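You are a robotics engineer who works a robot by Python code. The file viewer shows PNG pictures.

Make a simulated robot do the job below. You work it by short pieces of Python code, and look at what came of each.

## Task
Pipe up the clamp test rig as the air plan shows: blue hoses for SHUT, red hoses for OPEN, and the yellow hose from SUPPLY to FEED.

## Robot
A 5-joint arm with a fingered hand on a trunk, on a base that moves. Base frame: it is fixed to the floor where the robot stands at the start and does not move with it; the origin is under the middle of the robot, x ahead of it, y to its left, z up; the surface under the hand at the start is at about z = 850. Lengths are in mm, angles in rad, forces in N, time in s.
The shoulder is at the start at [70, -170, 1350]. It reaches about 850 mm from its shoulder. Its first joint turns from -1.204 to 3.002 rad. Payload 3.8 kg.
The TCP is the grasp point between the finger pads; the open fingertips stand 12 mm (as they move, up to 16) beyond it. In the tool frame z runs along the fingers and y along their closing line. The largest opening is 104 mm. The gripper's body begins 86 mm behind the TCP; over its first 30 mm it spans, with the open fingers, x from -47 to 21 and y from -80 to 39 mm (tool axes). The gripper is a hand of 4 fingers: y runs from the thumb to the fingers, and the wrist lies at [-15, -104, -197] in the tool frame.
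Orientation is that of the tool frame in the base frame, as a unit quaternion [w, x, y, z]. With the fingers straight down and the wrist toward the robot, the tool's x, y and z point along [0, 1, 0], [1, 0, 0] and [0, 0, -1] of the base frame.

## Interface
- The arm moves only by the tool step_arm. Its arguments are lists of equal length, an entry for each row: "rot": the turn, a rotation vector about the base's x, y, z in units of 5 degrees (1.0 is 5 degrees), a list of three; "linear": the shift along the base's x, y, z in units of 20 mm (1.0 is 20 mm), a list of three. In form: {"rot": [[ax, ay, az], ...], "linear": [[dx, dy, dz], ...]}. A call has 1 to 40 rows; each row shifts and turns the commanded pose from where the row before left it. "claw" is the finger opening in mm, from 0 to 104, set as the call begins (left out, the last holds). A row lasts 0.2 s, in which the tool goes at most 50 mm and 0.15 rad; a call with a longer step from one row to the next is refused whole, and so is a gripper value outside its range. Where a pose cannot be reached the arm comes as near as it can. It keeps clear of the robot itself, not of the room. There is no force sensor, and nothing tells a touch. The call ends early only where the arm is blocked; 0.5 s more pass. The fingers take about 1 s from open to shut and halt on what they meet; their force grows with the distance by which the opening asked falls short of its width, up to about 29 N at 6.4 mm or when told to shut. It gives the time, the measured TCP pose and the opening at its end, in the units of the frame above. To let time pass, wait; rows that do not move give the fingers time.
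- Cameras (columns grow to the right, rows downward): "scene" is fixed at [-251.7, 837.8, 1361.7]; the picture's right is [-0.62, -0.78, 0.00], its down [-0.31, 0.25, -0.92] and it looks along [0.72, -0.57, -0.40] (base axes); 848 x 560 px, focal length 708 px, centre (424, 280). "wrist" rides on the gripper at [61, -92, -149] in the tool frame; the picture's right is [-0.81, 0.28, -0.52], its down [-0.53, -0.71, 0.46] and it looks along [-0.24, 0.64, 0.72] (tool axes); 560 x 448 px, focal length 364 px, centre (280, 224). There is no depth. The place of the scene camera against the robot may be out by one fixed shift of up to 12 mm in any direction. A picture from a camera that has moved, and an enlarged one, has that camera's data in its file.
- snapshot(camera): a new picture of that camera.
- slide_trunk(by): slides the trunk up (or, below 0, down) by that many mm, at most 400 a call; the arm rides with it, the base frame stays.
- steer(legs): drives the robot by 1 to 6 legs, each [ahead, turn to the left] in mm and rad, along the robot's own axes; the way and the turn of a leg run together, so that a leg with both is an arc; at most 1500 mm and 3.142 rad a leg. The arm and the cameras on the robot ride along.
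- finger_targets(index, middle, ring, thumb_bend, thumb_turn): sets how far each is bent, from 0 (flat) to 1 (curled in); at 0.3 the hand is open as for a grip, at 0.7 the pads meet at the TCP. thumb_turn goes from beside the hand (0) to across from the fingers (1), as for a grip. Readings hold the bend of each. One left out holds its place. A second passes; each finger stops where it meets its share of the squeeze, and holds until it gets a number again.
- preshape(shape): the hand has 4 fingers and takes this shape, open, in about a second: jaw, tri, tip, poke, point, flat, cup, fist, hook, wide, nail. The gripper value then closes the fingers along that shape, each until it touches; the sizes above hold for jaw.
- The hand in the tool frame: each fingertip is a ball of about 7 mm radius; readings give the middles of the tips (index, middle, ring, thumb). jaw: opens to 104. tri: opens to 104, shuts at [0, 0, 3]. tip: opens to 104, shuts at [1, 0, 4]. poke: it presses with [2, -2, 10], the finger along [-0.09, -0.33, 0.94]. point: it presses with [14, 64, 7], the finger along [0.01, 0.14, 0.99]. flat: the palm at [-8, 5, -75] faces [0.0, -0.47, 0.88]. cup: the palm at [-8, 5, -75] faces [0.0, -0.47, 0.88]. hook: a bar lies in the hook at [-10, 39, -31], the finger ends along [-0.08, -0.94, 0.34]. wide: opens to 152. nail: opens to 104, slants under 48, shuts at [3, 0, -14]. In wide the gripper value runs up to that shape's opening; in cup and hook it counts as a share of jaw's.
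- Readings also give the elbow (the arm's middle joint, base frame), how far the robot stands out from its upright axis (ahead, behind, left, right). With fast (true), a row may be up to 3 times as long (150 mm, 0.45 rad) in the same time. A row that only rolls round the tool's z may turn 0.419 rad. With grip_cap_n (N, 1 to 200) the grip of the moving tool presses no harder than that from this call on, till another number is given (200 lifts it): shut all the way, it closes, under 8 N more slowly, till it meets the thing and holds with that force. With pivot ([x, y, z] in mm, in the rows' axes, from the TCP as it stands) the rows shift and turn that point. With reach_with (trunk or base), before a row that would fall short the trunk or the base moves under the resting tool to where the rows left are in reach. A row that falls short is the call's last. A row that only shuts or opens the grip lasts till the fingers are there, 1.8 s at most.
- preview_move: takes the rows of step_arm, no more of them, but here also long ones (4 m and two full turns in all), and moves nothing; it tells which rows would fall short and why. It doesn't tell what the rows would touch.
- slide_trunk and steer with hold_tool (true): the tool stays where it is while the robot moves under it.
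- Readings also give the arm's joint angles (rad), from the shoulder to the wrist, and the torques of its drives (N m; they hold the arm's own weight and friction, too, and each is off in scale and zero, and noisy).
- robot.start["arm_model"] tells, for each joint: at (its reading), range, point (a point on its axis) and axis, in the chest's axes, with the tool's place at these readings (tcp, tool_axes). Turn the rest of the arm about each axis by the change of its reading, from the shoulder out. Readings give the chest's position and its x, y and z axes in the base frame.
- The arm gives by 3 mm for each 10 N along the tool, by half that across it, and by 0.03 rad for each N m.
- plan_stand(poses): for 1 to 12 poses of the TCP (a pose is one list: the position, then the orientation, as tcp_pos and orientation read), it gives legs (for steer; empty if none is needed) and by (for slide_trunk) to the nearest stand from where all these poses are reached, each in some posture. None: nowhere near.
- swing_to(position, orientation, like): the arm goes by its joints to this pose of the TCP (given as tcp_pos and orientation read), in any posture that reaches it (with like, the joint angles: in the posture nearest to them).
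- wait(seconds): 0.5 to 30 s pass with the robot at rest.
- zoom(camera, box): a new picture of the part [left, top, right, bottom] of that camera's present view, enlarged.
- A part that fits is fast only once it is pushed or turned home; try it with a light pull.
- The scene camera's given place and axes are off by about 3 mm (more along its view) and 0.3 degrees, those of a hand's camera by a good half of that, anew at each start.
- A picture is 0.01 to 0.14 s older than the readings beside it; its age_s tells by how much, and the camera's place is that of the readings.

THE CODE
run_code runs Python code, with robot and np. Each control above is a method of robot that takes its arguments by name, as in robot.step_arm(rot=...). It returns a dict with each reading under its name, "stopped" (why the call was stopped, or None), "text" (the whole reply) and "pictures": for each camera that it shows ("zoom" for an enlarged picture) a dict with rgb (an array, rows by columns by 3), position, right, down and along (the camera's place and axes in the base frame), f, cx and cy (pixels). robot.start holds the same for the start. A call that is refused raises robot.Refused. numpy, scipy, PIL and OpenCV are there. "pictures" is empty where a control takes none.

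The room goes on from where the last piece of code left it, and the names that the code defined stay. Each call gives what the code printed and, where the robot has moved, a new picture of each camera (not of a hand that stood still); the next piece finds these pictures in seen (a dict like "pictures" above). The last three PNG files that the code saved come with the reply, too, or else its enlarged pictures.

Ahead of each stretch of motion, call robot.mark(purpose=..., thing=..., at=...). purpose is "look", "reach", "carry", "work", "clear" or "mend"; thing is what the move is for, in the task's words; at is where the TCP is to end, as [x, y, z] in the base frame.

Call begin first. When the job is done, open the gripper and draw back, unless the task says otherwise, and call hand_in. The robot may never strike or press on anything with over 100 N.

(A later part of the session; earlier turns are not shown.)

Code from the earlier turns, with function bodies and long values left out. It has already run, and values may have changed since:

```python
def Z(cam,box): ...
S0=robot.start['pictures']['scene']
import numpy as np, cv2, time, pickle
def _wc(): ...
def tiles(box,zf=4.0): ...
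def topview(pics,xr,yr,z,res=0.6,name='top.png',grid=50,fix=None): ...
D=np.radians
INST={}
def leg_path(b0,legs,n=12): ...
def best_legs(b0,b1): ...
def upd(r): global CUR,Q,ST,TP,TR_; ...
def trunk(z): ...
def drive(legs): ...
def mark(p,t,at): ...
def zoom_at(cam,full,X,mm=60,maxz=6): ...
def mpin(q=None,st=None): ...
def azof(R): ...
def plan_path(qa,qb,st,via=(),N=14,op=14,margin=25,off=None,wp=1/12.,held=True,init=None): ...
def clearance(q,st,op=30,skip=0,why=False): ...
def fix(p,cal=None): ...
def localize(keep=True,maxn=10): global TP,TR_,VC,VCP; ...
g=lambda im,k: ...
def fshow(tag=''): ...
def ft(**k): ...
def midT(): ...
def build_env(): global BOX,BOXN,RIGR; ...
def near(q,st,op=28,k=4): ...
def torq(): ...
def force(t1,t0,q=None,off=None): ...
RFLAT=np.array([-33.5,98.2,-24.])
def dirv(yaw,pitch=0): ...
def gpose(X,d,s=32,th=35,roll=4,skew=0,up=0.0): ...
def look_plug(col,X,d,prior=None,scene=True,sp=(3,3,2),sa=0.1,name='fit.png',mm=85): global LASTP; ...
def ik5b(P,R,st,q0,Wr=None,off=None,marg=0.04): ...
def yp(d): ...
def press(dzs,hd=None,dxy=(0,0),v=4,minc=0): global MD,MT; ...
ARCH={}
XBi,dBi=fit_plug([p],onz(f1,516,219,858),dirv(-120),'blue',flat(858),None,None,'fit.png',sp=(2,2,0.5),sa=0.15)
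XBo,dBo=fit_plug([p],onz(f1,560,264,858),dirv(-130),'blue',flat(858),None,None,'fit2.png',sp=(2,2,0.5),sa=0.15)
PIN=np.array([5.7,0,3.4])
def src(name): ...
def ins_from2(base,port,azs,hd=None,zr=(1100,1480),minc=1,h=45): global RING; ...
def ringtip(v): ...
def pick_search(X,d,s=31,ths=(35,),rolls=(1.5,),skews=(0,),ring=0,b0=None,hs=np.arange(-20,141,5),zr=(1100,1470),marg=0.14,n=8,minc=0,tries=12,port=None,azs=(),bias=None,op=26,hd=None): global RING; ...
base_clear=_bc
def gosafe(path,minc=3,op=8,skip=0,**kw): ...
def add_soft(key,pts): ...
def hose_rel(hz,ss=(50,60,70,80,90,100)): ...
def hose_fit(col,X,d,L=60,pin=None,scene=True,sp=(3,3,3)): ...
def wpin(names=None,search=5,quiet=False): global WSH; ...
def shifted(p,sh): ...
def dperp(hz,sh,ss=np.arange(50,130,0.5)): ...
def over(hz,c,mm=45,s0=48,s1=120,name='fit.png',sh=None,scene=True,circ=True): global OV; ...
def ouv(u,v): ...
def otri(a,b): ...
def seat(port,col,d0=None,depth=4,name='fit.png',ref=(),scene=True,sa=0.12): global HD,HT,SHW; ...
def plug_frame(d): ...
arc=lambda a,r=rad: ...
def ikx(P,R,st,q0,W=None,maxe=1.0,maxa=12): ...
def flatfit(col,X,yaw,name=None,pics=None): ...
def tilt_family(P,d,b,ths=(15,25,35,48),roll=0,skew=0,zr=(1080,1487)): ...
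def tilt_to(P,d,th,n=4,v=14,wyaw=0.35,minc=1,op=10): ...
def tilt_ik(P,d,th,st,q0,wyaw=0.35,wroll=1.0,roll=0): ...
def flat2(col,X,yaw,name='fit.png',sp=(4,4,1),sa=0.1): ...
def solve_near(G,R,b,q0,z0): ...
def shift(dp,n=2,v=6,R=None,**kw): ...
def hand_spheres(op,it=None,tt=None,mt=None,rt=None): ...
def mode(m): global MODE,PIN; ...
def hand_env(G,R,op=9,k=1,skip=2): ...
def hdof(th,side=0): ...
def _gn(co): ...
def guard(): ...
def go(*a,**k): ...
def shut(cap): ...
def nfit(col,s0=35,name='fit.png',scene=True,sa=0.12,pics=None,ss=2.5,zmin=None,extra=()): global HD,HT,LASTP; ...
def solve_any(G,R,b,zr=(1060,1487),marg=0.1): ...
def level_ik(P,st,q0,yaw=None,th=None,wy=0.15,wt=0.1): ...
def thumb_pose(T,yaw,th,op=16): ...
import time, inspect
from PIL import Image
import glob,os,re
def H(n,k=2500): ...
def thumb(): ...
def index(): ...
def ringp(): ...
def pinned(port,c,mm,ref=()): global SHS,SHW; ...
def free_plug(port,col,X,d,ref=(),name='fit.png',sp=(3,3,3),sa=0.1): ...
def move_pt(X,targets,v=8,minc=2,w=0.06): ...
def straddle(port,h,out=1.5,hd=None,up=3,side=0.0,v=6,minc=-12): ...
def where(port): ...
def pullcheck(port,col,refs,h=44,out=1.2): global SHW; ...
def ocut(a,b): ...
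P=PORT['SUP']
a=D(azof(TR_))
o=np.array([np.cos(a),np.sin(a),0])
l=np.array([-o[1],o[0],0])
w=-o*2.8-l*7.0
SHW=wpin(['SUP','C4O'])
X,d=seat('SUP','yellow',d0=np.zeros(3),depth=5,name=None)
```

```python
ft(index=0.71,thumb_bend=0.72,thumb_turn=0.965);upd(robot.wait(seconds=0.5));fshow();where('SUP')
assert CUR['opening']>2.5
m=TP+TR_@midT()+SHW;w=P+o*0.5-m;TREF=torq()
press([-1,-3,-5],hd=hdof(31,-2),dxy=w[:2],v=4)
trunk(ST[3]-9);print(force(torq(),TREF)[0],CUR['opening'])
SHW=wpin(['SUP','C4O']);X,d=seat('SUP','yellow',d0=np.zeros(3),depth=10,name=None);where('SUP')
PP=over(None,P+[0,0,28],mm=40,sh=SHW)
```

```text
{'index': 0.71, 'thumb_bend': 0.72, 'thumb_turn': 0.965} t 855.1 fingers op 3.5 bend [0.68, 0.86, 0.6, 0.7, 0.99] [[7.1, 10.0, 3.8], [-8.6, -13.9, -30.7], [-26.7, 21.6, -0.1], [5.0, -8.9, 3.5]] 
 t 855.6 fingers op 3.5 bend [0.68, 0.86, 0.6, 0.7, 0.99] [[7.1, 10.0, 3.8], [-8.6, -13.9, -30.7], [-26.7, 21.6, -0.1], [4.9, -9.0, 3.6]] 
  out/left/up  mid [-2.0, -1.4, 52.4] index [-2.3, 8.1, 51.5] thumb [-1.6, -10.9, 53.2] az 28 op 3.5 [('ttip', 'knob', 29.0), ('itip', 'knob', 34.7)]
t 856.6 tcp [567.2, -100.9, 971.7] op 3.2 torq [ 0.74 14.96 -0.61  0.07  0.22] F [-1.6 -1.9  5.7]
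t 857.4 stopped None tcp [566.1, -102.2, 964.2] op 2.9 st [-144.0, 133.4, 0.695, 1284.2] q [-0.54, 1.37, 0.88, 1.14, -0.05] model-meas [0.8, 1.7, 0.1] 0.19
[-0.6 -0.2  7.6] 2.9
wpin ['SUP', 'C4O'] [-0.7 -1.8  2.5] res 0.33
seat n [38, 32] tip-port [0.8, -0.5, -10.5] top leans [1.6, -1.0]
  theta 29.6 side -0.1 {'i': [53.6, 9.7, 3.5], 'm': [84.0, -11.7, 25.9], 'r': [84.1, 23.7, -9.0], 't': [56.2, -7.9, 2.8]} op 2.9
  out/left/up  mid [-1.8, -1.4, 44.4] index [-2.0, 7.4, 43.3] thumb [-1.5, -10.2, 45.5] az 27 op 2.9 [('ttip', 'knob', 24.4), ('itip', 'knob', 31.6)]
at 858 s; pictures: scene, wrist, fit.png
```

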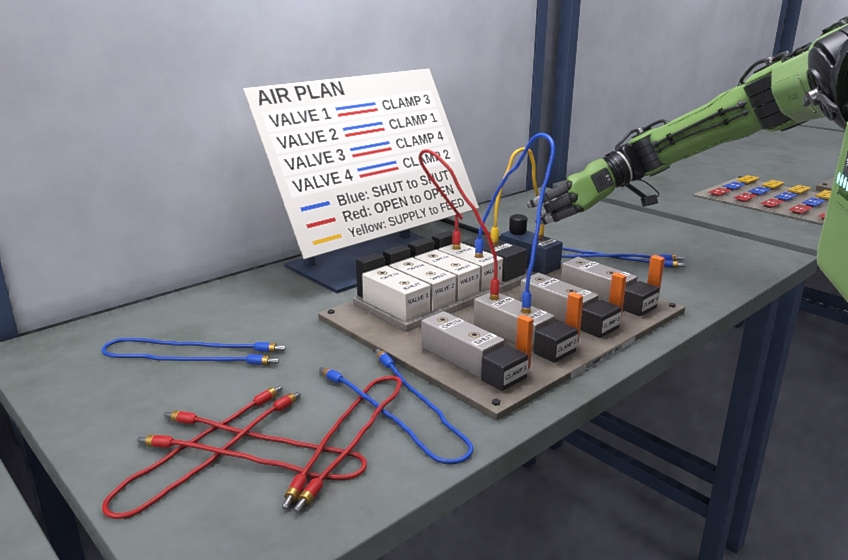

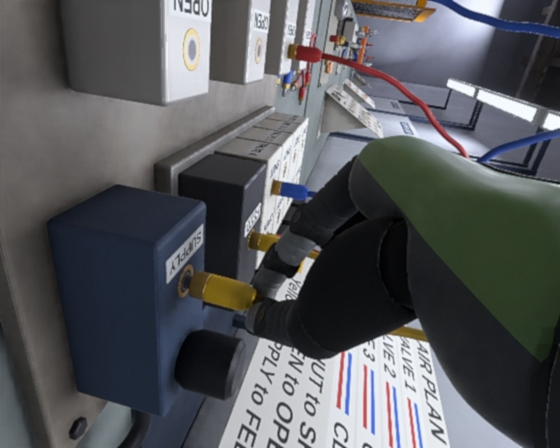

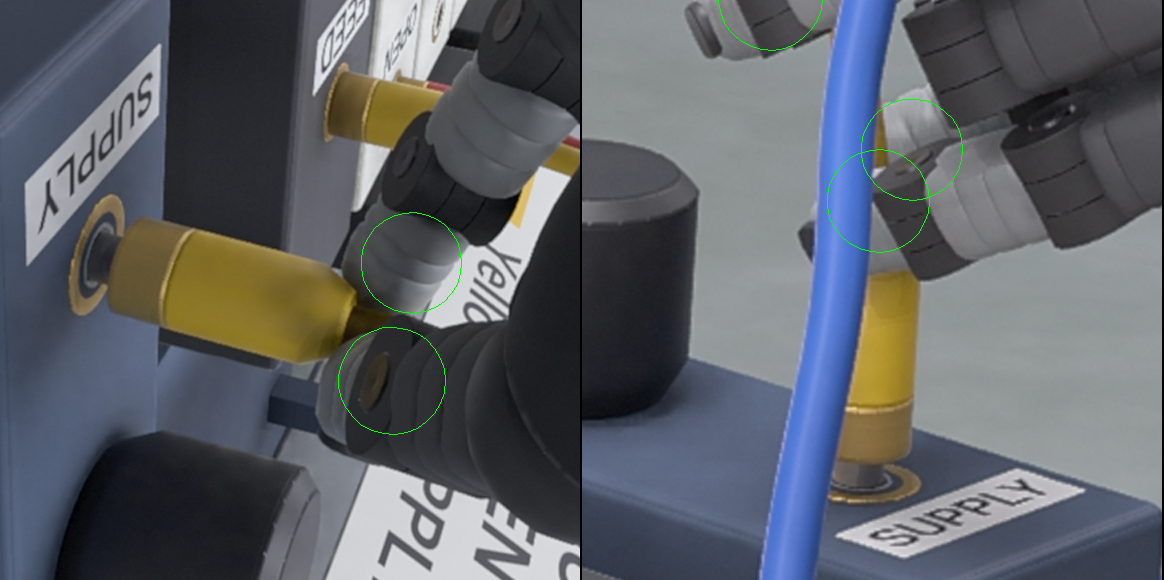

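```python
SHW=np.array([-0.2,0.2,1.0])
press([-1,-2.5],dxy=o[:2]*0.8)
trunk(ST[3]-9);print(force(torq(),TREF)[0],CUR['opening'])
X,d=seat('SUP','yellow',d0=np.zeros(3),depth=13,name=None);where('SUP')
PP=over(None,P+[0,0,25],mm=40,sh=SHW)
```

```text
t 858.6 tcp [568.0, -100.2, 962.3] op 2.6 torq [-1.26 13.91 -1.56 -0.75  0.37] F [-2.6  0.2 10.3]
t 859.5 stopped None tcp [569.2, -99.8, 958.1] op 2.0 st [-146.6, 135.1, 0.695, 1272.9] q [-0.53, 1.37, 0.88, 1.13, -0.04] model-meas [-1.3, -0.4, -2.6] 0.33
[ 0.2 -2.1 23.8] 2.0
seat n [29, 15] tip-port [-0.5, 0.5, -15.4] top leans [1.1, 0.9]
  theta 28.9 side -2.0 {'i': [49.9, 10.8, -0.5], 'm': [79.6, -13.4, 20.4], 'r': [82.3, 21.7, -14.3], 't': [52.6, -5.6, -2.2]} op 2.0
  out/left/up  mid [2.4, 3.5, 35.8] index [1.6, 11.7, 34.4] thumb [3.1, -4.7, 37.2] az 26 op 2.0 [('ttip', 'knob', 22.4), ('itip', 'SUPb', 25.3)]
at 860 s; pictures: scene, wrist, fit.png
```

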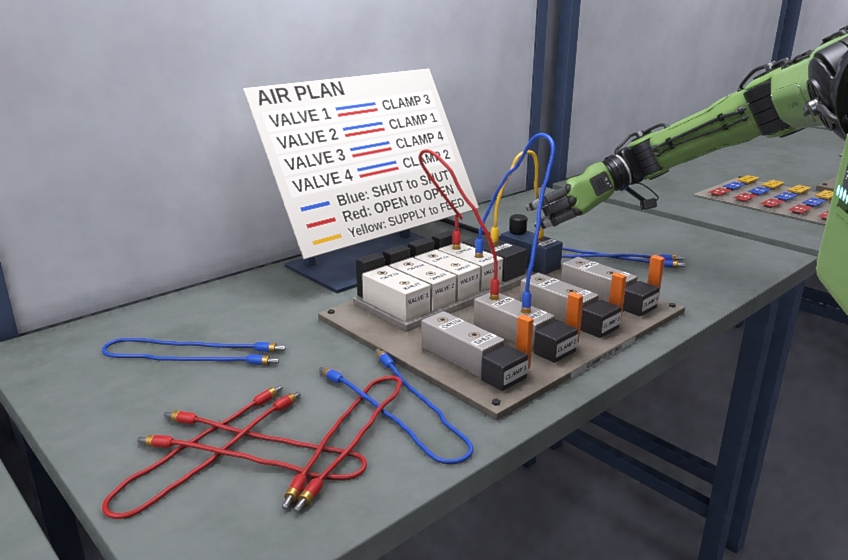

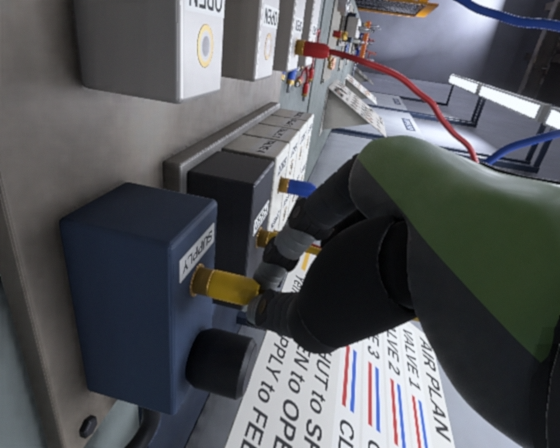

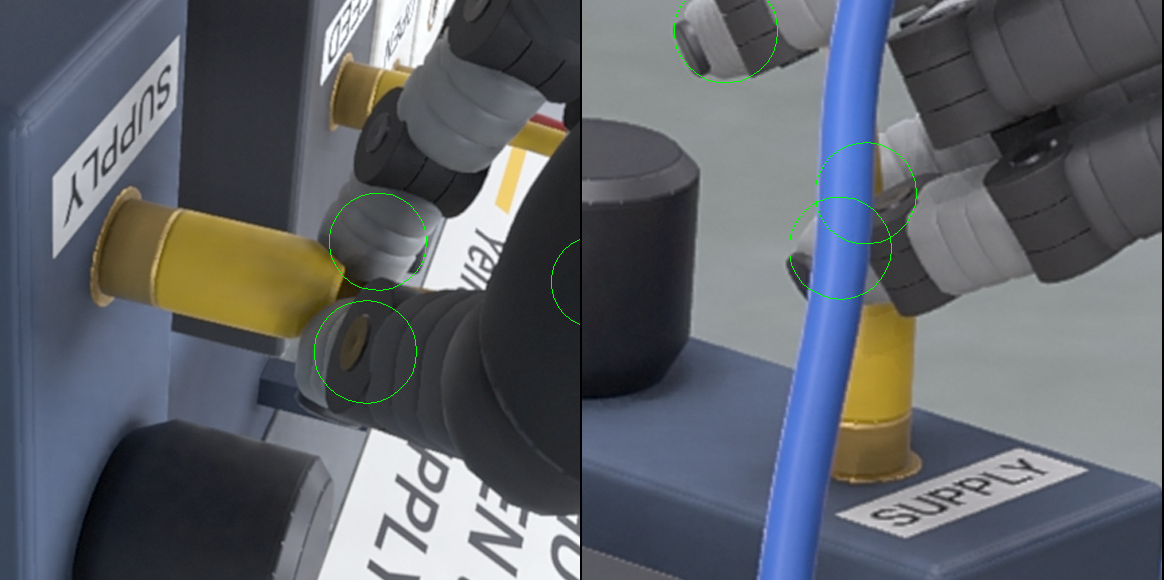

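```python
mark('work','yellow hose plug in SUPPLY, pull check',P+[0,0,48])
trunk(ST[3]+24);print(force(torq(),TREF)[0],CUR['opening'])
X,d=seat('SUP','yellow',d0=np.zeros(3),depth=15,sa=0.05,name=None);where('SUP')
PP=over(None,P+[0,0,25],mm=40,sh=SHW)
```

```text
t 860.6 stopped None tcp [568.9, -101.8, 971.2] op 3.4 st [-141.7, 132.8, 0.695, 1293.7] q [-0.54, 1.37, 0.89, 1.13, -0.04] model-meas [0.5, 0.2, 0.1] 0.2
[-0.3 -0.7 -8. ] 3.4
seat n [34, 28] tip-port [-0.8, 1.0, -14.4] top leans [1.5, -1.4]
  theta 30.4 side -0.1 {'i': [62.9, 10.7, -1.7], 'm': [92.6, -12.2, 20.4], 'r': [93.3, 23.0, -14.3], 't': [62.9, -8.4, 0.5]} op 3.4
  out/left/up  mid [1.1, 0.2, 48.5] index [2.4, 9.7, 48.8] thumb [-0.2, -9.3, 48.1] az 26 op 3.4 [('ttip', 'knob', 25.2), ('itip', 'knob', 31.4)]
at 861 s; pictures: scene, wrist, fit.png
```

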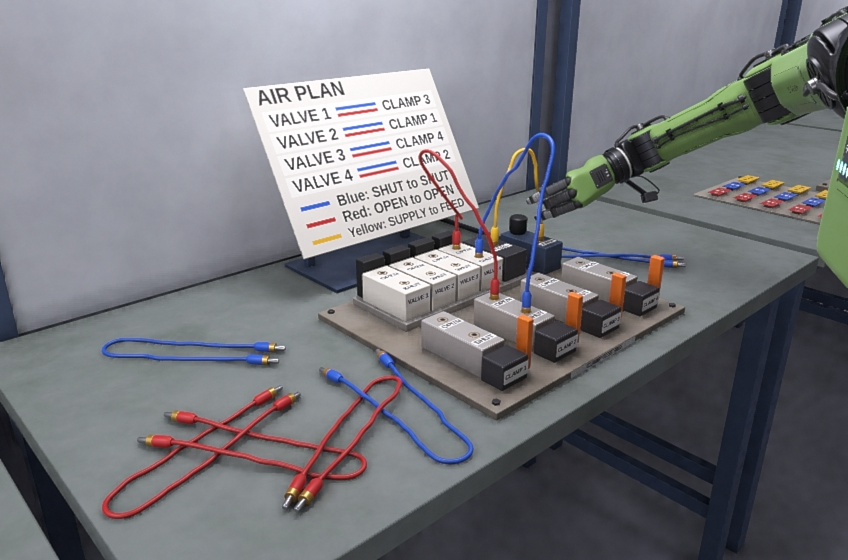

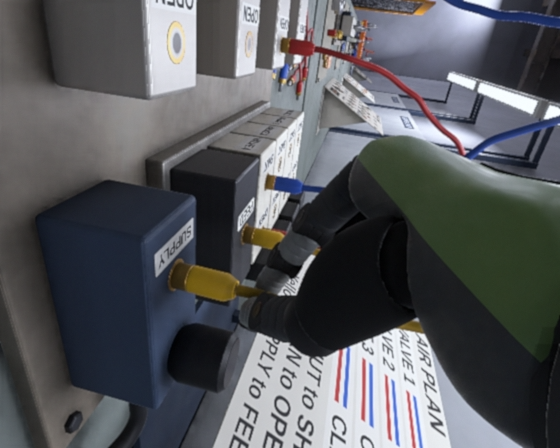

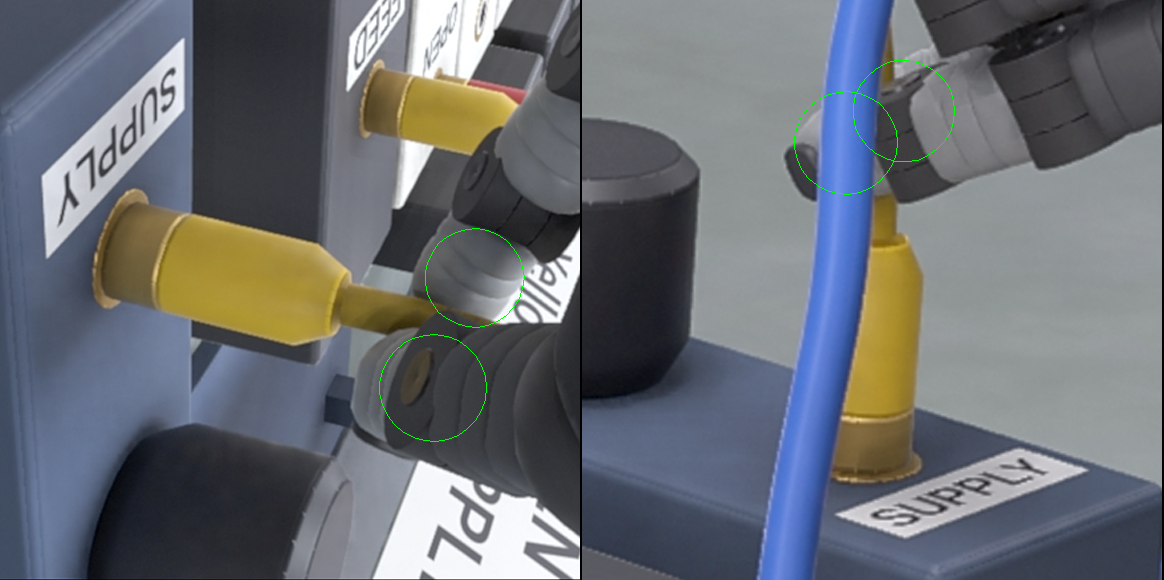

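```python
INST['SUP']='yellow';build_env()
a=D(azof(TR_));o=np.array([np.cos(a),np.sin(a),0]);l=np.array([-o[1],o[0],0])
ft(index=0.63,thumb_bend=0.64,thumb_turn=0.965)
m=mpin();mark('clear','plugged yellow hose',m-o*70-l*45+[0,0,40])
move_pt(m,[m-o*20-l*1+[0,0,2],m-o*48-l*15+[0,0,14],m-o*70-l*45+[0,0,40]],v=20,w=0.1)
print(Q.round(2),TP)
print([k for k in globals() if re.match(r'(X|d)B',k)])
p=Z('scene',[550,225,700,324]);Image.fromarray(g(p['rgb'],0.8)).save('a.png')
```

```text
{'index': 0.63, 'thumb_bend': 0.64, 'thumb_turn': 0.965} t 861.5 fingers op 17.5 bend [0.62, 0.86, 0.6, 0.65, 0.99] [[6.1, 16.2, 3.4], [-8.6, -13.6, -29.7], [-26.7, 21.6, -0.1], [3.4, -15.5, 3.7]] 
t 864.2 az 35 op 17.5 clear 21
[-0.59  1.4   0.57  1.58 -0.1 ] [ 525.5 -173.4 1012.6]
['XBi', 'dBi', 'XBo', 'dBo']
at 864 s; pictures: scene, wrist, a.png
```

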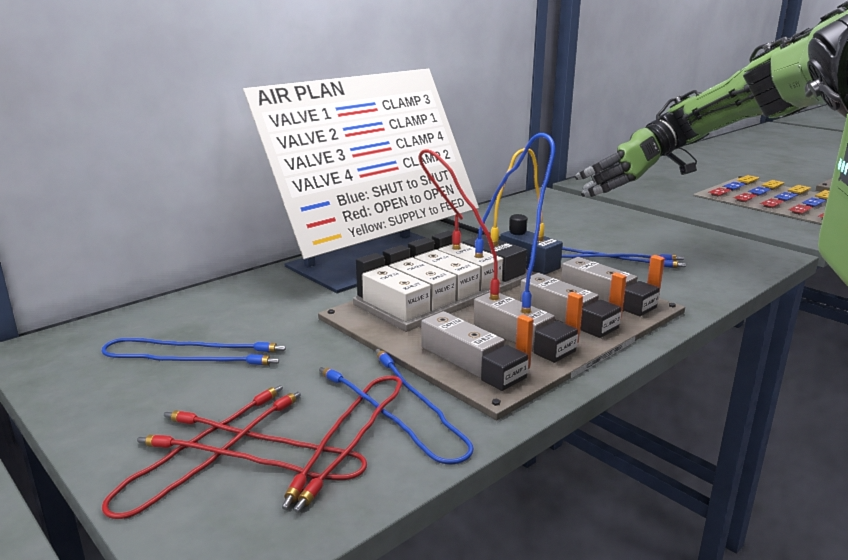

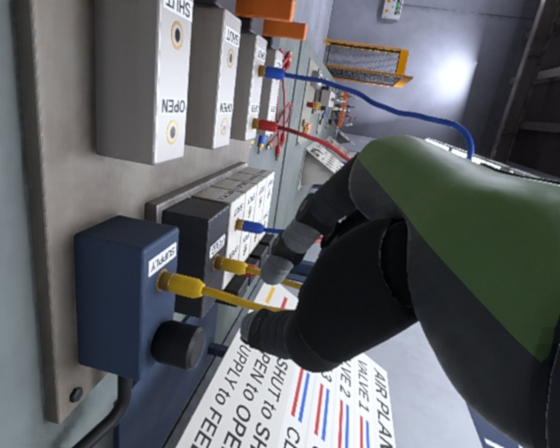

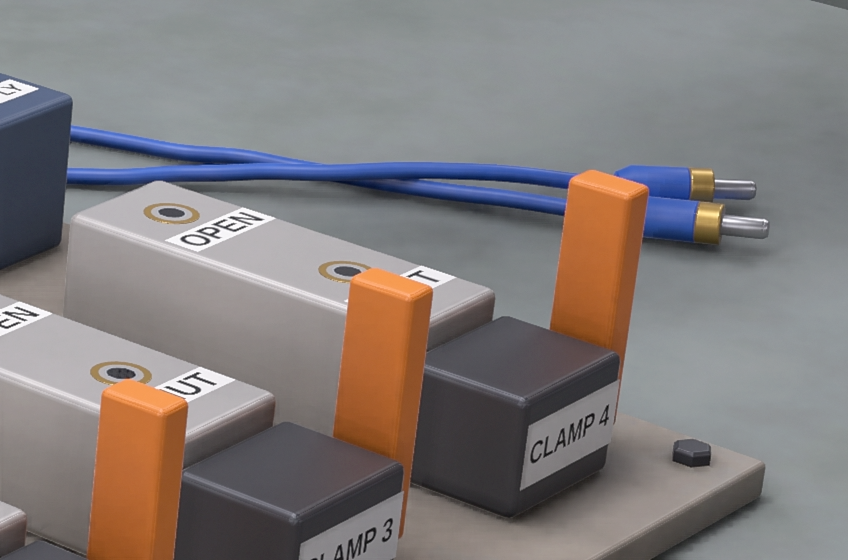

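```python
ARCH.pop('y');add_soft('y',[[586,-3,958],[587,-10,1020],[583,-35,1085],[577,-58,1100],[571,-85,1070],[568,-100,1000],[567.5,-102.5,950]])
print(XBi,yp(dBi),XBo,yp(dBo))
print(src('pick_search')[1]);print(src('stands2')[1]);print(src('base_clear')[1])
```

```text
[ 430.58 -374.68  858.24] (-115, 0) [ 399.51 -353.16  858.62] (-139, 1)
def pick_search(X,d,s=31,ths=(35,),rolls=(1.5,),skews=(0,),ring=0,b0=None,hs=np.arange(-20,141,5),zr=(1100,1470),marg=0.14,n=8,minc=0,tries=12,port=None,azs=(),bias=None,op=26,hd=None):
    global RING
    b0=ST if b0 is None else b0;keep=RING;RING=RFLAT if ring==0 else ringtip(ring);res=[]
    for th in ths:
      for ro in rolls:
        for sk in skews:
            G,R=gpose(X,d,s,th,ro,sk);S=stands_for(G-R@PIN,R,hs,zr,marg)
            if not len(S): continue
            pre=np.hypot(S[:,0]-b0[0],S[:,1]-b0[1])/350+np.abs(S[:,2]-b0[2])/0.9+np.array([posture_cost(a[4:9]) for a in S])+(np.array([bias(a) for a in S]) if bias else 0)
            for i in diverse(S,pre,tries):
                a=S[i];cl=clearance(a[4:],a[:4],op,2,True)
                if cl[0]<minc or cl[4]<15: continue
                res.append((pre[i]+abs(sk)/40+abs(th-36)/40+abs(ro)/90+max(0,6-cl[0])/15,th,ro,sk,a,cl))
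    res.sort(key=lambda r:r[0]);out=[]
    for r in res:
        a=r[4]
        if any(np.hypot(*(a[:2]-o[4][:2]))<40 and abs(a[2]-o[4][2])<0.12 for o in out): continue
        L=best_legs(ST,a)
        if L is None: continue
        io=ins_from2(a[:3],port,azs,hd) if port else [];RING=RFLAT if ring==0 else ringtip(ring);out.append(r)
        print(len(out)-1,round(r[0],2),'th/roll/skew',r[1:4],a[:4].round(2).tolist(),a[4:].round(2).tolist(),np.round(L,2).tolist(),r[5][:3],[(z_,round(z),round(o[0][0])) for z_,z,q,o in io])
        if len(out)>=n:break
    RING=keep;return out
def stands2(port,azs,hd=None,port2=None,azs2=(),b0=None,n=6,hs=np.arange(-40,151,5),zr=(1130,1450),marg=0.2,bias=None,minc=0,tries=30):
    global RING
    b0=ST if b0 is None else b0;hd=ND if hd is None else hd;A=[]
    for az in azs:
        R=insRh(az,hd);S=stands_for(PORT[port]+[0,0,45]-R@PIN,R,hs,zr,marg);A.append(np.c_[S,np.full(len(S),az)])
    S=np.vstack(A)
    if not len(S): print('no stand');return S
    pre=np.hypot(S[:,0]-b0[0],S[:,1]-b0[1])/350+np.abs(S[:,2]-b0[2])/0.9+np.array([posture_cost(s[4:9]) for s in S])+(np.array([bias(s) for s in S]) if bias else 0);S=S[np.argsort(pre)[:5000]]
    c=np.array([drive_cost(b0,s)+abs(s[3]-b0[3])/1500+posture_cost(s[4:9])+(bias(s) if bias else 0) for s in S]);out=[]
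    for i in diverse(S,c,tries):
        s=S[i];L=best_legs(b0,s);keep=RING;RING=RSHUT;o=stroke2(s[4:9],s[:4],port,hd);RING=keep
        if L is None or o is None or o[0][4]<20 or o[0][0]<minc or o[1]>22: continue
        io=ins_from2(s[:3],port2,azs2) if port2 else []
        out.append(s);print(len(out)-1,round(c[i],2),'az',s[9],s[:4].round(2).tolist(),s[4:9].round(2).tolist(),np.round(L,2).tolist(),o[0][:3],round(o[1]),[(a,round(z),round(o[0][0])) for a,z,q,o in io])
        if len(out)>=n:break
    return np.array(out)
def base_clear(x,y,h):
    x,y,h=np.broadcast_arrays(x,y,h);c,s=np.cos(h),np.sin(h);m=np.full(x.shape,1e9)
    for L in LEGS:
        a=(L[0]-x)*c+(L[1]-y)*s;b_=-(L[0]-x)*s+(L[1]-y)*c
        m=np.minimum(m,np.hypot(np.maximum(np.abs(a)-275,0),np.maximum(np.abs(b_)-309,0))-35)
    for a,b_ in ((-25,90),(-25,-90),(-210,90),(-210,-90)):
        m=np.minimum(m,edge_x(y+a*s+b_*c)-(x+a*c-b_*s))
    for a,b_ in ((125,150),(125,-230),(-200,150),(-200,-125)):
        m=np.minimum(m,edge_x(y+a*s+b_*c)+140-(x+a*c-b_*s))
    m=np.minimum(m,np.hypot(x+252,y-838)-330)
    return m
at 864 s; pictures: none, as the robot has not moved
```

```python
XB=[]
for X0 in ((430,-367),(408,-340)):
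    X_,d_=flatfit('blue',np.array(X0+(858.,)),-138);XB.append((X_,d_));print(X_.round(1),yp(d_))
t0=time.time()
for X_,d_ in XB:
    o=pick_search(X_+[0,0,1],d_*[1,1,0],57,ths=(15,28),rolls=(0,),skews=(0,10),n=5,hs=np.arange(-40,170,5),op=16,minc=-1);print(time.time()-t0)
```

```text
fit n [50] err 0.07 tip [429.6, -366.3, 858.0] yaw -134.8 pitch -0.0
[ 429.6 -366.3  858. ] (-135, 0)
fit n [51] err 0.05 tip [403.9, -334.5, 859.5] yaw -154.4 pitch 3.0
[ 403.9 -334.5  859.5] (-154, 3)
0 2.74 th/roll/skew (15, 0, 10) [-84.82, -324.24, 0.7, 1104.67] [-0.9, 2.34, 1.4, 1.21, 1.19] [[0.0, 1.0], [-460.7, 0.0], [0.0, -1.0]] (15.9, 'rtip', 'table') []
1 2.89 th/roll/skew (28, 0, 10) [-80.21, -421.53, 0.96, 1100.09] [-0.95, 2.22, 1.25, 1.38, 1.43] [[0.0, 0.99], [-557.85, 0.0], [0.0, -0.72]] (5.4, 'rtip', 'table') []
2 2.9 th/roll/skew (15, 0, 10) [-126.21, -277.76, 0.7, 1106.95] [-1.0, 2.3, 1.15, 1.39, 1.11] [[0.0, 0.92], [-410.89, 0.0], [0.0, -0.91]] (15.9, 'rtip', 'table') []
3 2.93 th/roll/skew (15, 0, 10) [-135.83, -374.21, 0.87, 1101.59] [-0.95, 2.22, 1.15, 1.35, 1.23] [[0.0, 0.89], [-507.06, 0.0], [0.0, -0.71]] (15.9, 'rtip', 'table') []
4 3.0 th/roll/skew (15, 0, 10) [-116.14, -441.46, 0.96, 1104.81] [-0.9, 2.21, 1.25, 1.24, 1.32] [[0.0, 0.92], [-574.88, 0.0], [0.0, -0.66]] (15.9, 'rtip', 'table') []
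0.8333308696746826
0 1.87 th/roll/skew (28, 0, 10) [-62.18, -303.84, 0.7, 1105.42] [-0.85, 2.22, 1.5, 1.15, 1.56] [[0.0, 2.11], [-538.55, -2.11]] (6.9, 'rtip', 'table') []
1 1.98 th/roll/skew (28, 0, 10) [-71.5, -242.04, 0.61, 1103.18] [-0.9, 2.25, 1.4, 1.27, 1.47] [[0.0, 1.06], [-381.56, 0.0], [0.0, -1.15]] (6.9, 'rtip', 'table') []
2 2.07 th/roll/skew (28, 0, 10) [-54.62, -350.73, 0.79, 1121.99] [-0.85, 2.17, 1.55, 1.06, 1.6] [[0.0, 2.02], [-577.13, -1.93]] (6.8, 'rtip', 'table') []
3 2.08 th/roll/skew (15, 0, 0) [-126.98, -284.54, 0.7, 1105.1] [-0.9, 2.26, 1.3, 1.23, 1.28] [[0.0, 0.91], [-417.64, 0.0], [0.0, -0.91]] (17.4, 'rtip', 'table') []
4 2.16 th/roll/skew (15, 0, 10) [-134.55, -218.89, 0.61, 1105.42] [-0.9, 2.21, 1.25, 1.24, 1.32] [[0.0, 0.9], [-351.79, 0.0], [0.0, -0.98]] (17.4, 'rtip', 'table') []
1.5633766651153564
at 864 s; pictures: 1871_zoom.png, 1872_zoom.png
```

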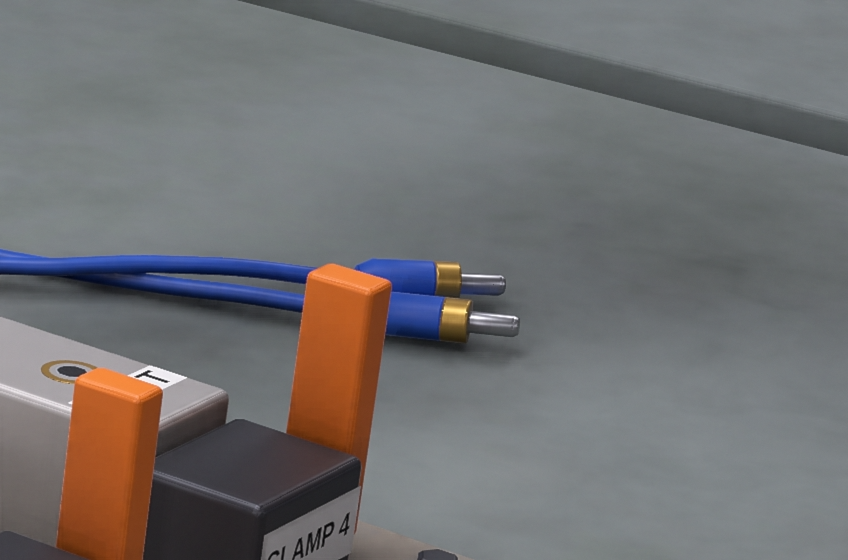

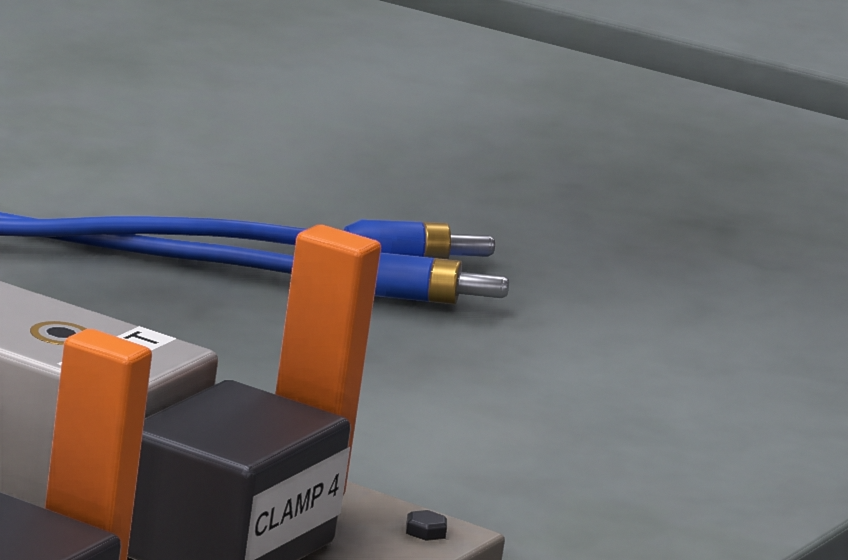

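```python
hd=hdof(36,0)
for b in ((-61,375,0.615),(-61,375,0.4),(-61,375,0.2),(-141,427,0.52),(-100,300,0.4),(-151,183,0.61),(-142,132,0.70),(-220,200,0.6),(-250,300,0.6)):
    b=np.array(b,float);print(b,'base',base_clear(b[:1],b[1:2],b[2:]).round())
    for port in ('V3O','V3S','C4O','C4S','V2S','C1O','V1S','C3O','C3S'):
        o=ins_from2(b,port,range(-135,76,15),hd=hd,minc=-15,h=50)
        if o: print('   ',port,' '.join(f"{a}:{round(z)}/{round(o_[0][0])}{'a' if o_[0][2]=='arch' else ''}" for a,z,q,o_ in o))
```

```text
[-61.   375.     0.61] base [122.]
    V3S 15:1422/-12a 30:1366/-14a 45:1299/-14a
    C4O 0:1440/22 15:1361/22
    C4S 0:1469/-3 15:1400/-1
    V2S -75:1232/22 -60:1280/22
    C1O 15:1456/10a
    V1S -60:1220/22
    C3O 15:1459/17 30:1400/4 45:1340/22
    C3S 30:1432/7
[-61.  375.    0.4] base [91.]
    V3S 15:1315/-11a 30:1258/-13a 45:1161/-14a
    C4O -15:1467/22 0:1404/22 15:1335/22 30:1249/23
    C4S 0:1446/-3 15:1382/-1 30:1314/8
    V2S -45:1297/10a -30:1254/-9a
    V1S -45:1240/22 -30:1470/22 -15:1229/-6a
    C3O 0:1448/22 15:1399/22 30:1347/4 45:1292/22 60:1233/23
    C3S 15:1437/-2 30:1391/6
[-61.  375.    0.2] base [46.]
    C4O -30:1419/22 -15:1376/22 0:1326/22 15:1259/22 30:1154/23
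    C4S -105:1251/1a -15:1435/3 0:1384/-3 15:1328/-1 30:1262/8
    V2S -45:1313/15a
    C3O -30:1415/7a 15:1313/22 30:1260/4 45:1186/23
    C3S -15:1445/3 30:1329/5 45:1284/12
[-141.    427.      0.52] base [96.]
    V3O -75:1228/-2a
    V3S -75:1275/-8a 15:1262/-15a 30:1119/-12a
    C4O -30:1455/22 0:1283/22
    C4S 0:1351/-3
    V2S -75:1188/22 -60:1296/22
    C1O -15:1480/22
    V1S -60:1237/22 -45:1332/22
    C3O 0:1410/21a 15:1340/14 30:1250/4
    C3S 0:1461/-3 15:1397/-1 30:1327/8
[-100.   300.     0.4] base [156.]
    V3S 30:1144/-13a
    C4O -15:1456/22 0:1403/22 15:1347/22 30:1279/23 45:1186/23
    C4S 0:1453/-3 15:1399/-2 30:1343/7 45:1283/11
    V2S -45:1216/14a
    V1S -30:1411/22
    C3O -15:1451/12a 30:1326/4 45:1272/21 60:1207/23
    C3S 0:1459/-3 45:1338/13
[-151.    183.      0.61] base [285.]
    V3S 30:1182/-13a
    C4O 0:1463/22 15:1409/22 30:1352/23 45:1285/23 60:1202/23
    C4S 15:1456/-1 30:1404/7 45:1352/12 60:1298/3
    V2S -30:1332/-6a
    C1O -15:1371/22
    V1S -30:1217/18
    C3O 0:1439/22 30:1359/4 45:1312/18 60:1253/23 75:1180/22
    C3S 15:1445/-2 60:1327/4
[-142.   132.     0.7] base [268.]
    V3S 45:1167/-14a
    C4O 15:1453/22 30:1399/23 45:1343/23 60:1281/23
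    C4S 30:1442/6 45:1394/12
    V2S -30:1268/-7a
    C1O -15:1240/22
    C3O 15:1430/22 45:1350/15 60:1301/23 75:1246/22
    C3S 15:1471/-1
[-220.   200.     0.6] base [309.]
    C4O -90:1210/-6a -15:1435/22 0:1383/22 15:1325/22 30:1244/23
    C4S 0:1452/-3 15:1396/-1 30:1334/8 45:1259/11
    V2S -30:1440/-5a
    C1O -30:1144/18
    V1S -30:1324/22
    C3O -60:1235/-12a -15:1395/16a 30:1279/4 45:1200/23
    C3S 0:1437/-3 15:1396/-2 30:1353/5 45:1302/12 60:1238/3 75:1152/-3
[-250.   300.     0.6] base [208.]
    V3S 0:1147/-14a
    C4O -30:1428/22 -15:1371/22 0:1300/22 15:1171/22
    C4S -15:1453/2 0:1385/-3 15:1303/0 30:1163/11
    V2S -45:1336/14a -30:1180/-15a
    C1O -45:1172/22 -30:1348/22 30:1187/-12a
    V1S -45:1240/22 -30:1186/22 -15:1111/19a
    C3O -30:1479/5a -15:1399/12a 0:1354/22 15:1294/16 30:1201/5
    C3S 0:1430/-3 15:1375/-1 30:1311/8 45:1226/10
at 864 s; pictures: none, as the robot has not moved
```

```python
T_=tiles([80,320,500,530],4.0);_=topview(T_,(220,760),(280,760),855,0.5,'top.png',fix=fix)
p=Z('scene',[90,350,420,530]);Image.fromarray(g(p['rgb'],0.9)).resize((1400,int(1400*p['rgb'].shape[0]/p['rgb'].shape[1])),Image.LANCZOS).save('a.png')
```

```text
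at 864 s; pictures: top.png, a.png
```

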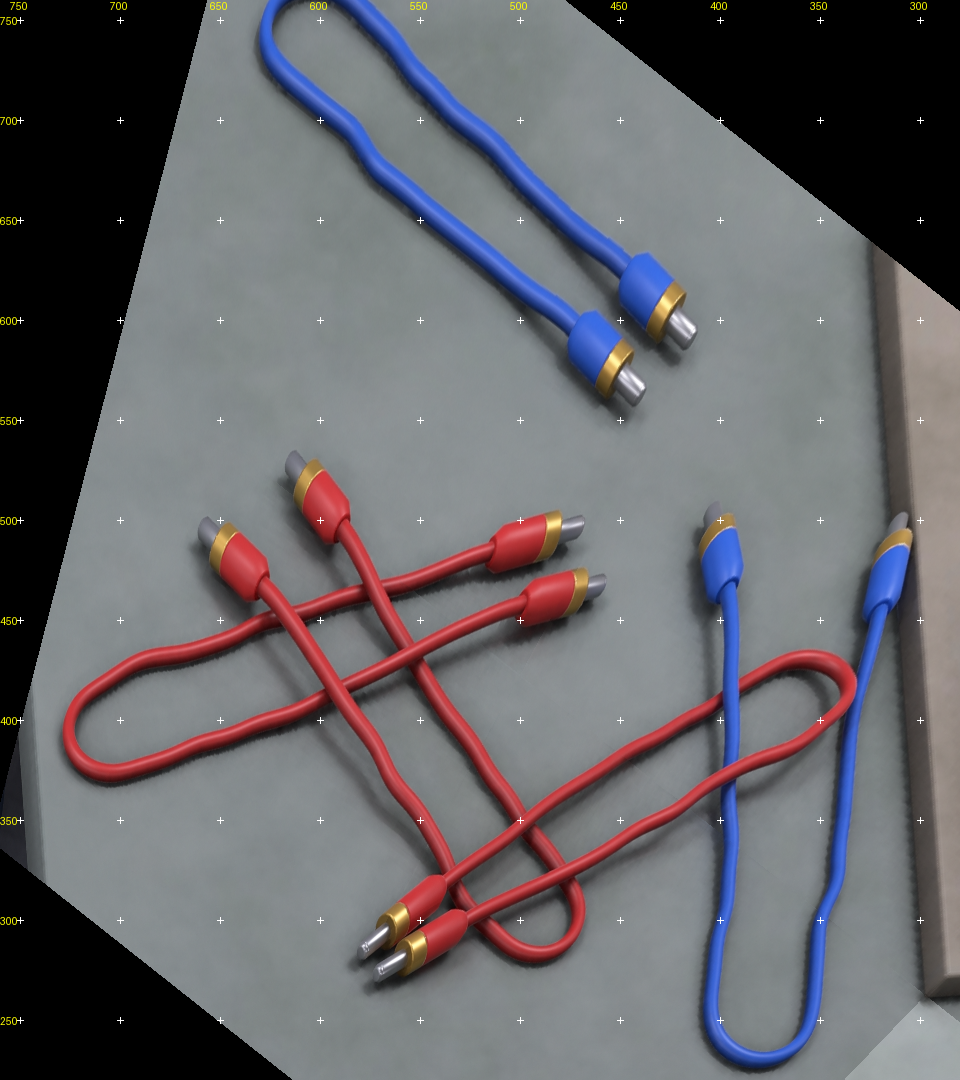

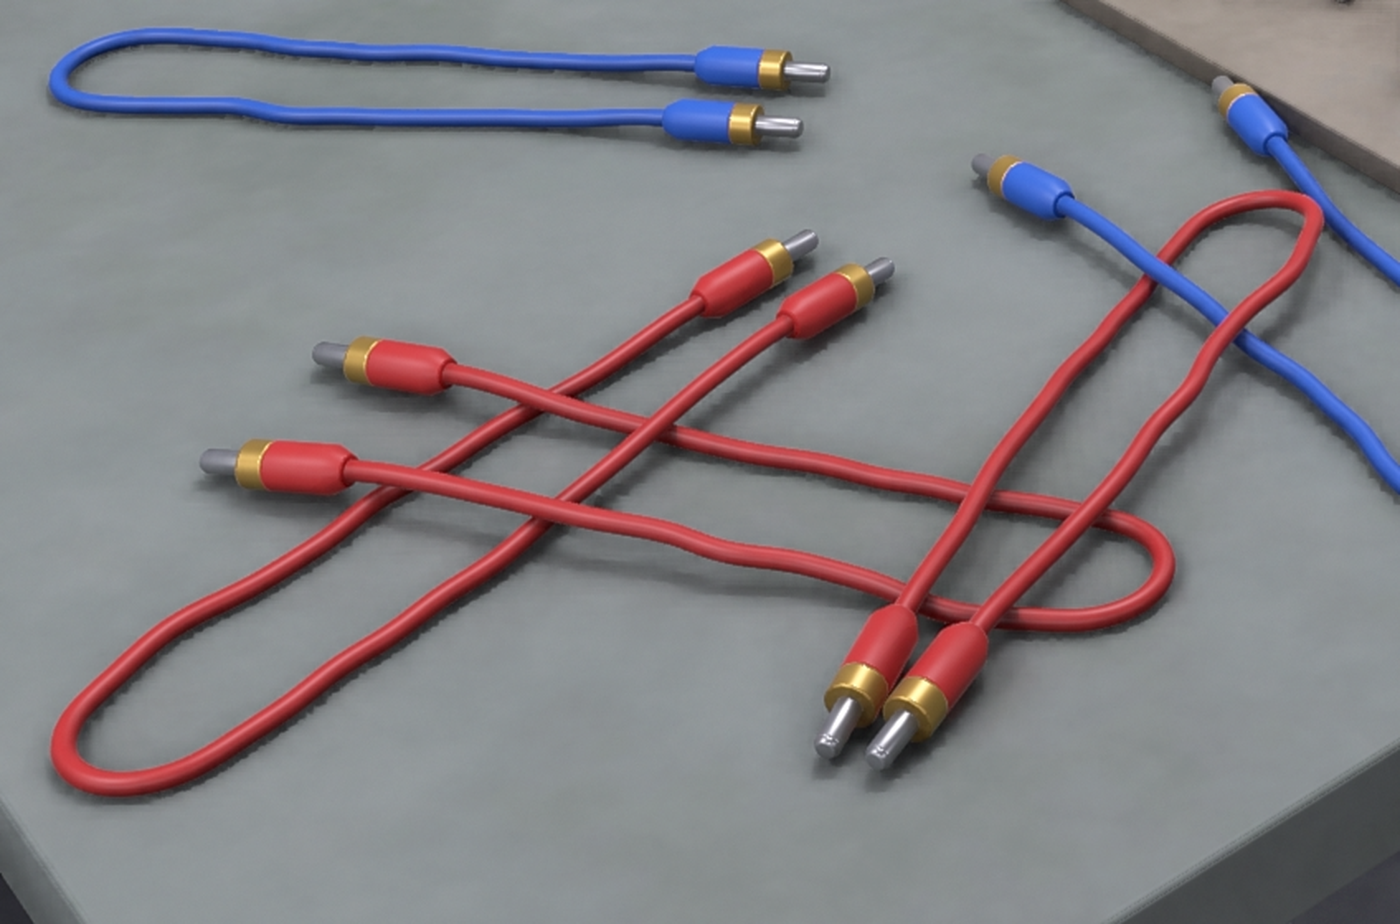

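```python
XTb,dTb=look_plug('red',np.array([272,571,857.]),dirv(122,-4),lambda X,d:[(X[2]-856.5)/1.0,(d[2]+0.08)/0.06],name=None,sp=(3,3,1),sa=0.1) if False else flatfit('red',np.array([272,571,858.]),122,name=None)
XTa,dTa=flatfit('red',np.array([283,580,858.]),128,name=None)
print(XTb.round(1),yp(dTb),XTa.round(1),yp(dTa))
o=pick_search(XTb+[0,0,2],dTb*[1,1,0],66,ths=(30,),rolls=(0,),skews=(8,),n=6,hs=np.arange(-40,170,5),op=16,minc=-1,b0=np.array([-61,375,0.615,1400]))
p=zoom_at('scene',S0,XTb-dTb*55,110);Image.fromarray(g(p['rgb'],0.85)).save('a.png')
```

```text
fit n [62] err 0.07 tip [270.6, 573.1, 857.3] yaw 121.1 pitch -1.5
fit n [65] err 0.06 tip [282.3, 580.6, 856.7] yaw 127.8 pitch -2.6
[270.6 573.1 857.3] (121, -2) [282.3 580.6 856.7] (128, -3)
0 0.99 th/roll/skew (30, 0, 8) [-55.99, 377.62, 1.05, 1438.62] [-0.65, 0.35, 1.8, -0.35, 1.16] [[0.0, 0.72], [261.21, -0.37]] (3.9, 'rtip', 'table') []
1 1.05 th/roll/skew (30, 0, 8) [-53.99, 425.41, 0.96, 1375.99] [-0.8, 0.52, 2.05, -0.44, 1.27] [[0.0, 0.58], [305.79, 0.0], [0.0, -0.32]] (3.9, 'rtip', 'table') []
2 1.06 th/roll/skew (30, 0, 8) [-238.88, 452.22, 0.61, 1114.62] [-0.65, 2.07, 2.15, -0.27, 2.58] [[0.0, 1.17], [333.56, 0.0], [0.0, -1.25]] (4.0, 'rtip', 'table') []
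3 1.09 th/roll/skew (30, 0, 8) [-100.77, 391.6, 1.05, 1397.18] [-0.7, 0.58, 1.9, -0.41, 1.38] [[0.0, 0.71], [262.19, 0.0], [0.0, -0.36]] (3.9, 'rtip', 'table') []
4 1.1 th/roll/skew (30, 0, 8) [-37.76, 336.23, 1.05, 1416.67] [-0.6, 0.25, 1.9, -0.5, 1.05] [[0.0, 0.45], [229.04, -0.09]] (3.9, 'rtip', 'table') []
5 1.14 th/roll/skew (30, 0, 8) [-180.95, 461.64, 0.79, 1250.86] [-0.8, 1.4, 2.15, -0.43, 2.02] [[0.0, 0.99], [331.05, 0.0], [0.0, -0.9]] (4.0, 'rtip', 'table') []
at 864 s; pictures: a.png
```

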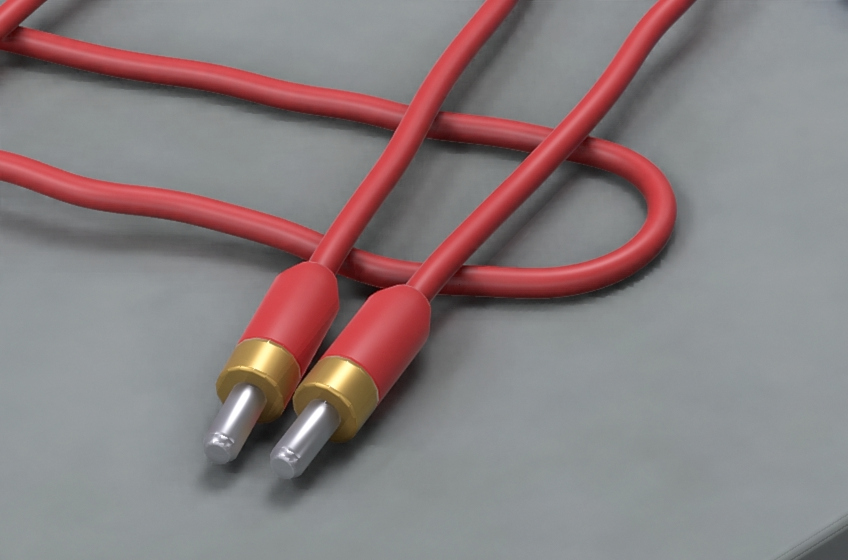

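```python
RING=RFLAT;B2=np.array([-61,375,1.05]);legs=best_legs(ST[:3],B2);print(np.round(legs,2))
dh=dirv(121,0);G,R=gpose(XTb*[1,1,0]+[0,0,859.5],dh,73,33,2,6)
sol=solve_any(G,R,B2);print([(q.round(2).tolist(),round(z),near(q,np.r_[B2,z],16,5)) for q,z in sol])
for th in (40,46):
    G2,R2=gpose(G+[0,0,28],dh,0,th,0,8);print(th,[(q.round(2).tolist(),round(z)) for q,z in solve_any(G2,R2,B2)])
qg,zg=sol[0];lp=leg_path(ST,legs,6)
for up in (150,250,350):
    q,e,er=ik5b(G+[0,0,up],R,np.r_[B2,1484],qg,None,PIN);print(up,q.round(2),round(e,1),er.round(),[round(clearance(q,np.r_[p[:3],1484],16)[0]) for p in lp],clearance(q,np.r_[B2,1484],16,0,True))
```

```text
[[  0.     0.74]
 [257.27  -0.39]]
[([-0.7, 0.44, 1.85, -0.28, 1.24], 1413, [('ttip', 'table', 0.6), ('itip', 'table', 1.9), ('rtip', 'table', 4.9), ('idip', 'table', 11.7), ('mdip', 'table', 14.2)])]
40 [([-0.74, 0.5, 1.88, -0.21, 1.41], 1418)]
46 [([-0.76, 0.52, 1.84, -0.08, 1.5], 1410)]
150 [-0.81  0.7   2.16 -0.52  1.5 ] 0.0 [ 2. -3. -2.] [26, 44, 53, 81, 116, 148, 149, 149, 149, 149, 149, 149, 149] (149.1, 'rtip', 'table', 'self', 162, 'ua')
250 [-0.92  1.33  1.9   0.46  2.13] 0.0 [-15. -28. -30.] [60, 78, 63, 65, 98, 136, 176, 179, 182, 180, 176, 172, 168] (168.0, 'wrist', 'arch', 'self', 248, 'cam')
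350 [-0.81  1.48  1.79  0.97  2.3 ] 0.0 [-24. -41. -49.] [86, 59, 47, 78, 131, 166, 215, 211, 207, 202, 198, 194, 189] (189.0, 'fa', 'arch', 'self', 230, 'ttip')
at 864 s; pictures: none, as the robot has not moved
```

```python
RING=ringtip(0.6);lp=leg_path(ST,legs,12);cs=[round(clearance(Q,np.r_[p[:3],1484],16)[0]) for p in lp];print(cs,[mpin(Q,np.r_[p[:3],1484]).round().tolist() for p in lp[::6]])
print(min(clearance(Q,np.r_[ST[:3],z],16)[0] for z in np.linspace(ST[3],1484,8)))
mark('reach','red hose for VALVE 3 OPEN',G)
if min(cs)>25:
    trunk(1484);drive(legs)
```

```text
[142, 112, 93, 85, 96, 94, 91, 70, 69, 87, 101, 100, 93, 95, 97, 100, 102, 104, 107, 109, 112, 115, 117, 120, 122] [[526.0, -173.0, 1195.0], [591.0, 91.0, 1195.0], [556.0, 361.0, 1195.0], [616.0, 346.0, 1195.0], [672.0, 320.0, 1195.0]]
62.40220473950147
t 866.9 stopped None tcp [525.6, -174.5, 1199.2] op 17.5 st [-142.9, 131.9, 0.695, 1482.5] q [-0.59, 1.4, 0.57, 1.58, -0.1] model-meas [0.2, -0.2, 1.4] 0.11
t 871.2 stopped None tcp [671.5, 326.1, 1200.6] op 17.5 st [-62.4, 376.6, 1.058, 1483.2] q [-0.59, 1.4, 0.57, 1.58, -0.1] model-meas [0.3, 1.3, 1.0] 0.1
at 871 s; pictures: scene, wrist
```

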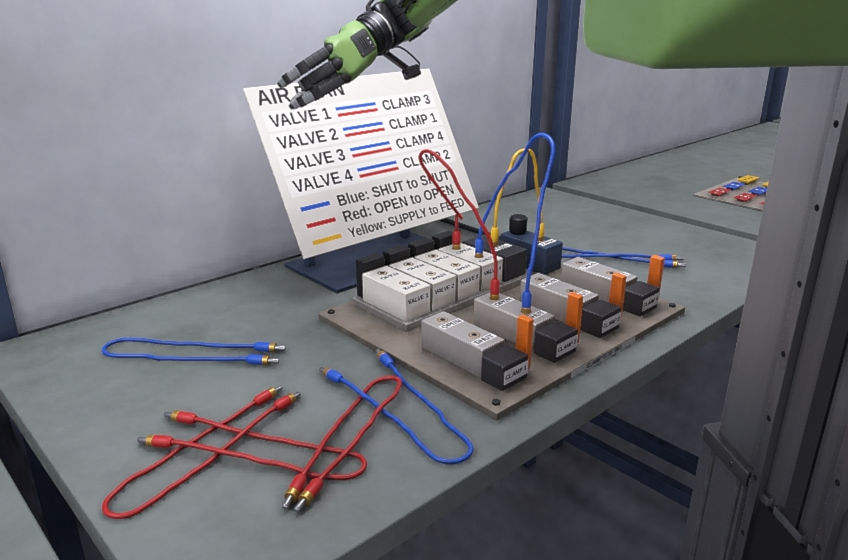

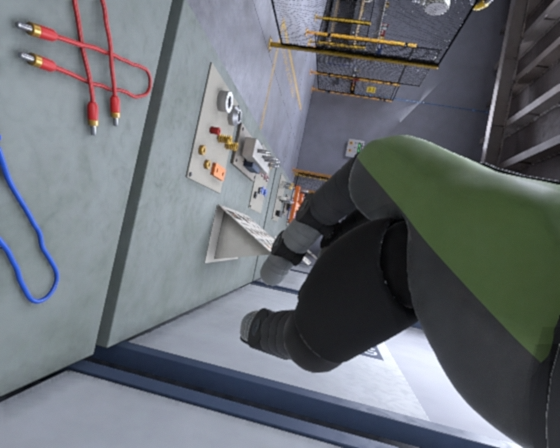

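```python
ft(index=0.648,thumb_bend=0.662,thumb_turn=0.965,ring=0.0);RING=RFLAT
(qg,zg),=solve_any(G,R,ST)[:1];path=plan_path(Q,qg,ST,op=14,held=False,margin=40)
gosafe(path,minc=15,op=14,v=40,w=0.13)
trunk(zg+20);fshow()
XTb,dTb=look_plug('red',XTb,dTb,None,name=None,sp=(1.5,1.5,1),sa=0.04)
PP=over(lambda s:(XTb-dTb*s,),XTb-dTb*62,mm=55,s0=0,s1=120)
print(thumb(),index(),ringp())
```

```text
{'index': 0.648, 'thumb_bend': 0.662, 'thumb_turn': 0.965, 'ring': 0.0} t 873.1 fingers op 14.5 bend [0.63, 0.86, 0.01, 0.66, 0.99] [[6.0, 14.9, 3.1], [-8.6, -13.6, -29.7], [-33.4, 97.2, -23.8], [3.5, -14.2, 3.4]] 
path: min clear (38.8, 'cam', 'arch') at 0.32 self 107 z 920.0 1202.0 len 490.0
t 878.6 stopped None tcp [310.2, 504.3, 919.6] op 14.4 st [-63.6, 375.5, 1.057, 1483.7] q [-0.69, 0.44, 1.8, -0.25, 1.24] model-meas [0.8, 0.9, 1.5] 0.18
   joints allow a turn about the tool's z of : [0.0, 0.0]
   rows 25 end err [-1.6, 1.2, 1.1] [0.25, 0.12, -0.08]
t 879.8 stopped None tcp [311.4, 502.9, 879.7] op 14.4 st [-64.2, 374.2, 1.057, 1441.7] q [-0.69, 0.44, 1.81, -0.25, 1.24] model-meas [-1.3, 0.3, -0.9] 0.22
 t 879.8 fingers op 14.4 bend [0.63, 0.86, 0.0, 0.66, 0.99] [[6.0, 14.9, 3.1], [-8.6, -13.6, -29.7], [-33.4, 97.2, -23.8], [3.5, -14.2, 3.4]] 
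fit n [58, 63] err 0.09 tip [271.1, 573.3, 856.5] yaw 119.3 pitch -4.4
  theta 37.3 side -4.3 {'i': [77.1, 16.4, 18.1], 'm': [106.4, -14.3, 35.3], 'r': [130.8, 95.0, 15.6], 't': [76.8, -12.7, 16.3]} op 14.4
[296.55 501.21 878.3 ] [322.   515.31 880.87] [416.7  507.12 884.6 ]
at 880 s; pictures: scene, wrist, fit.png
```

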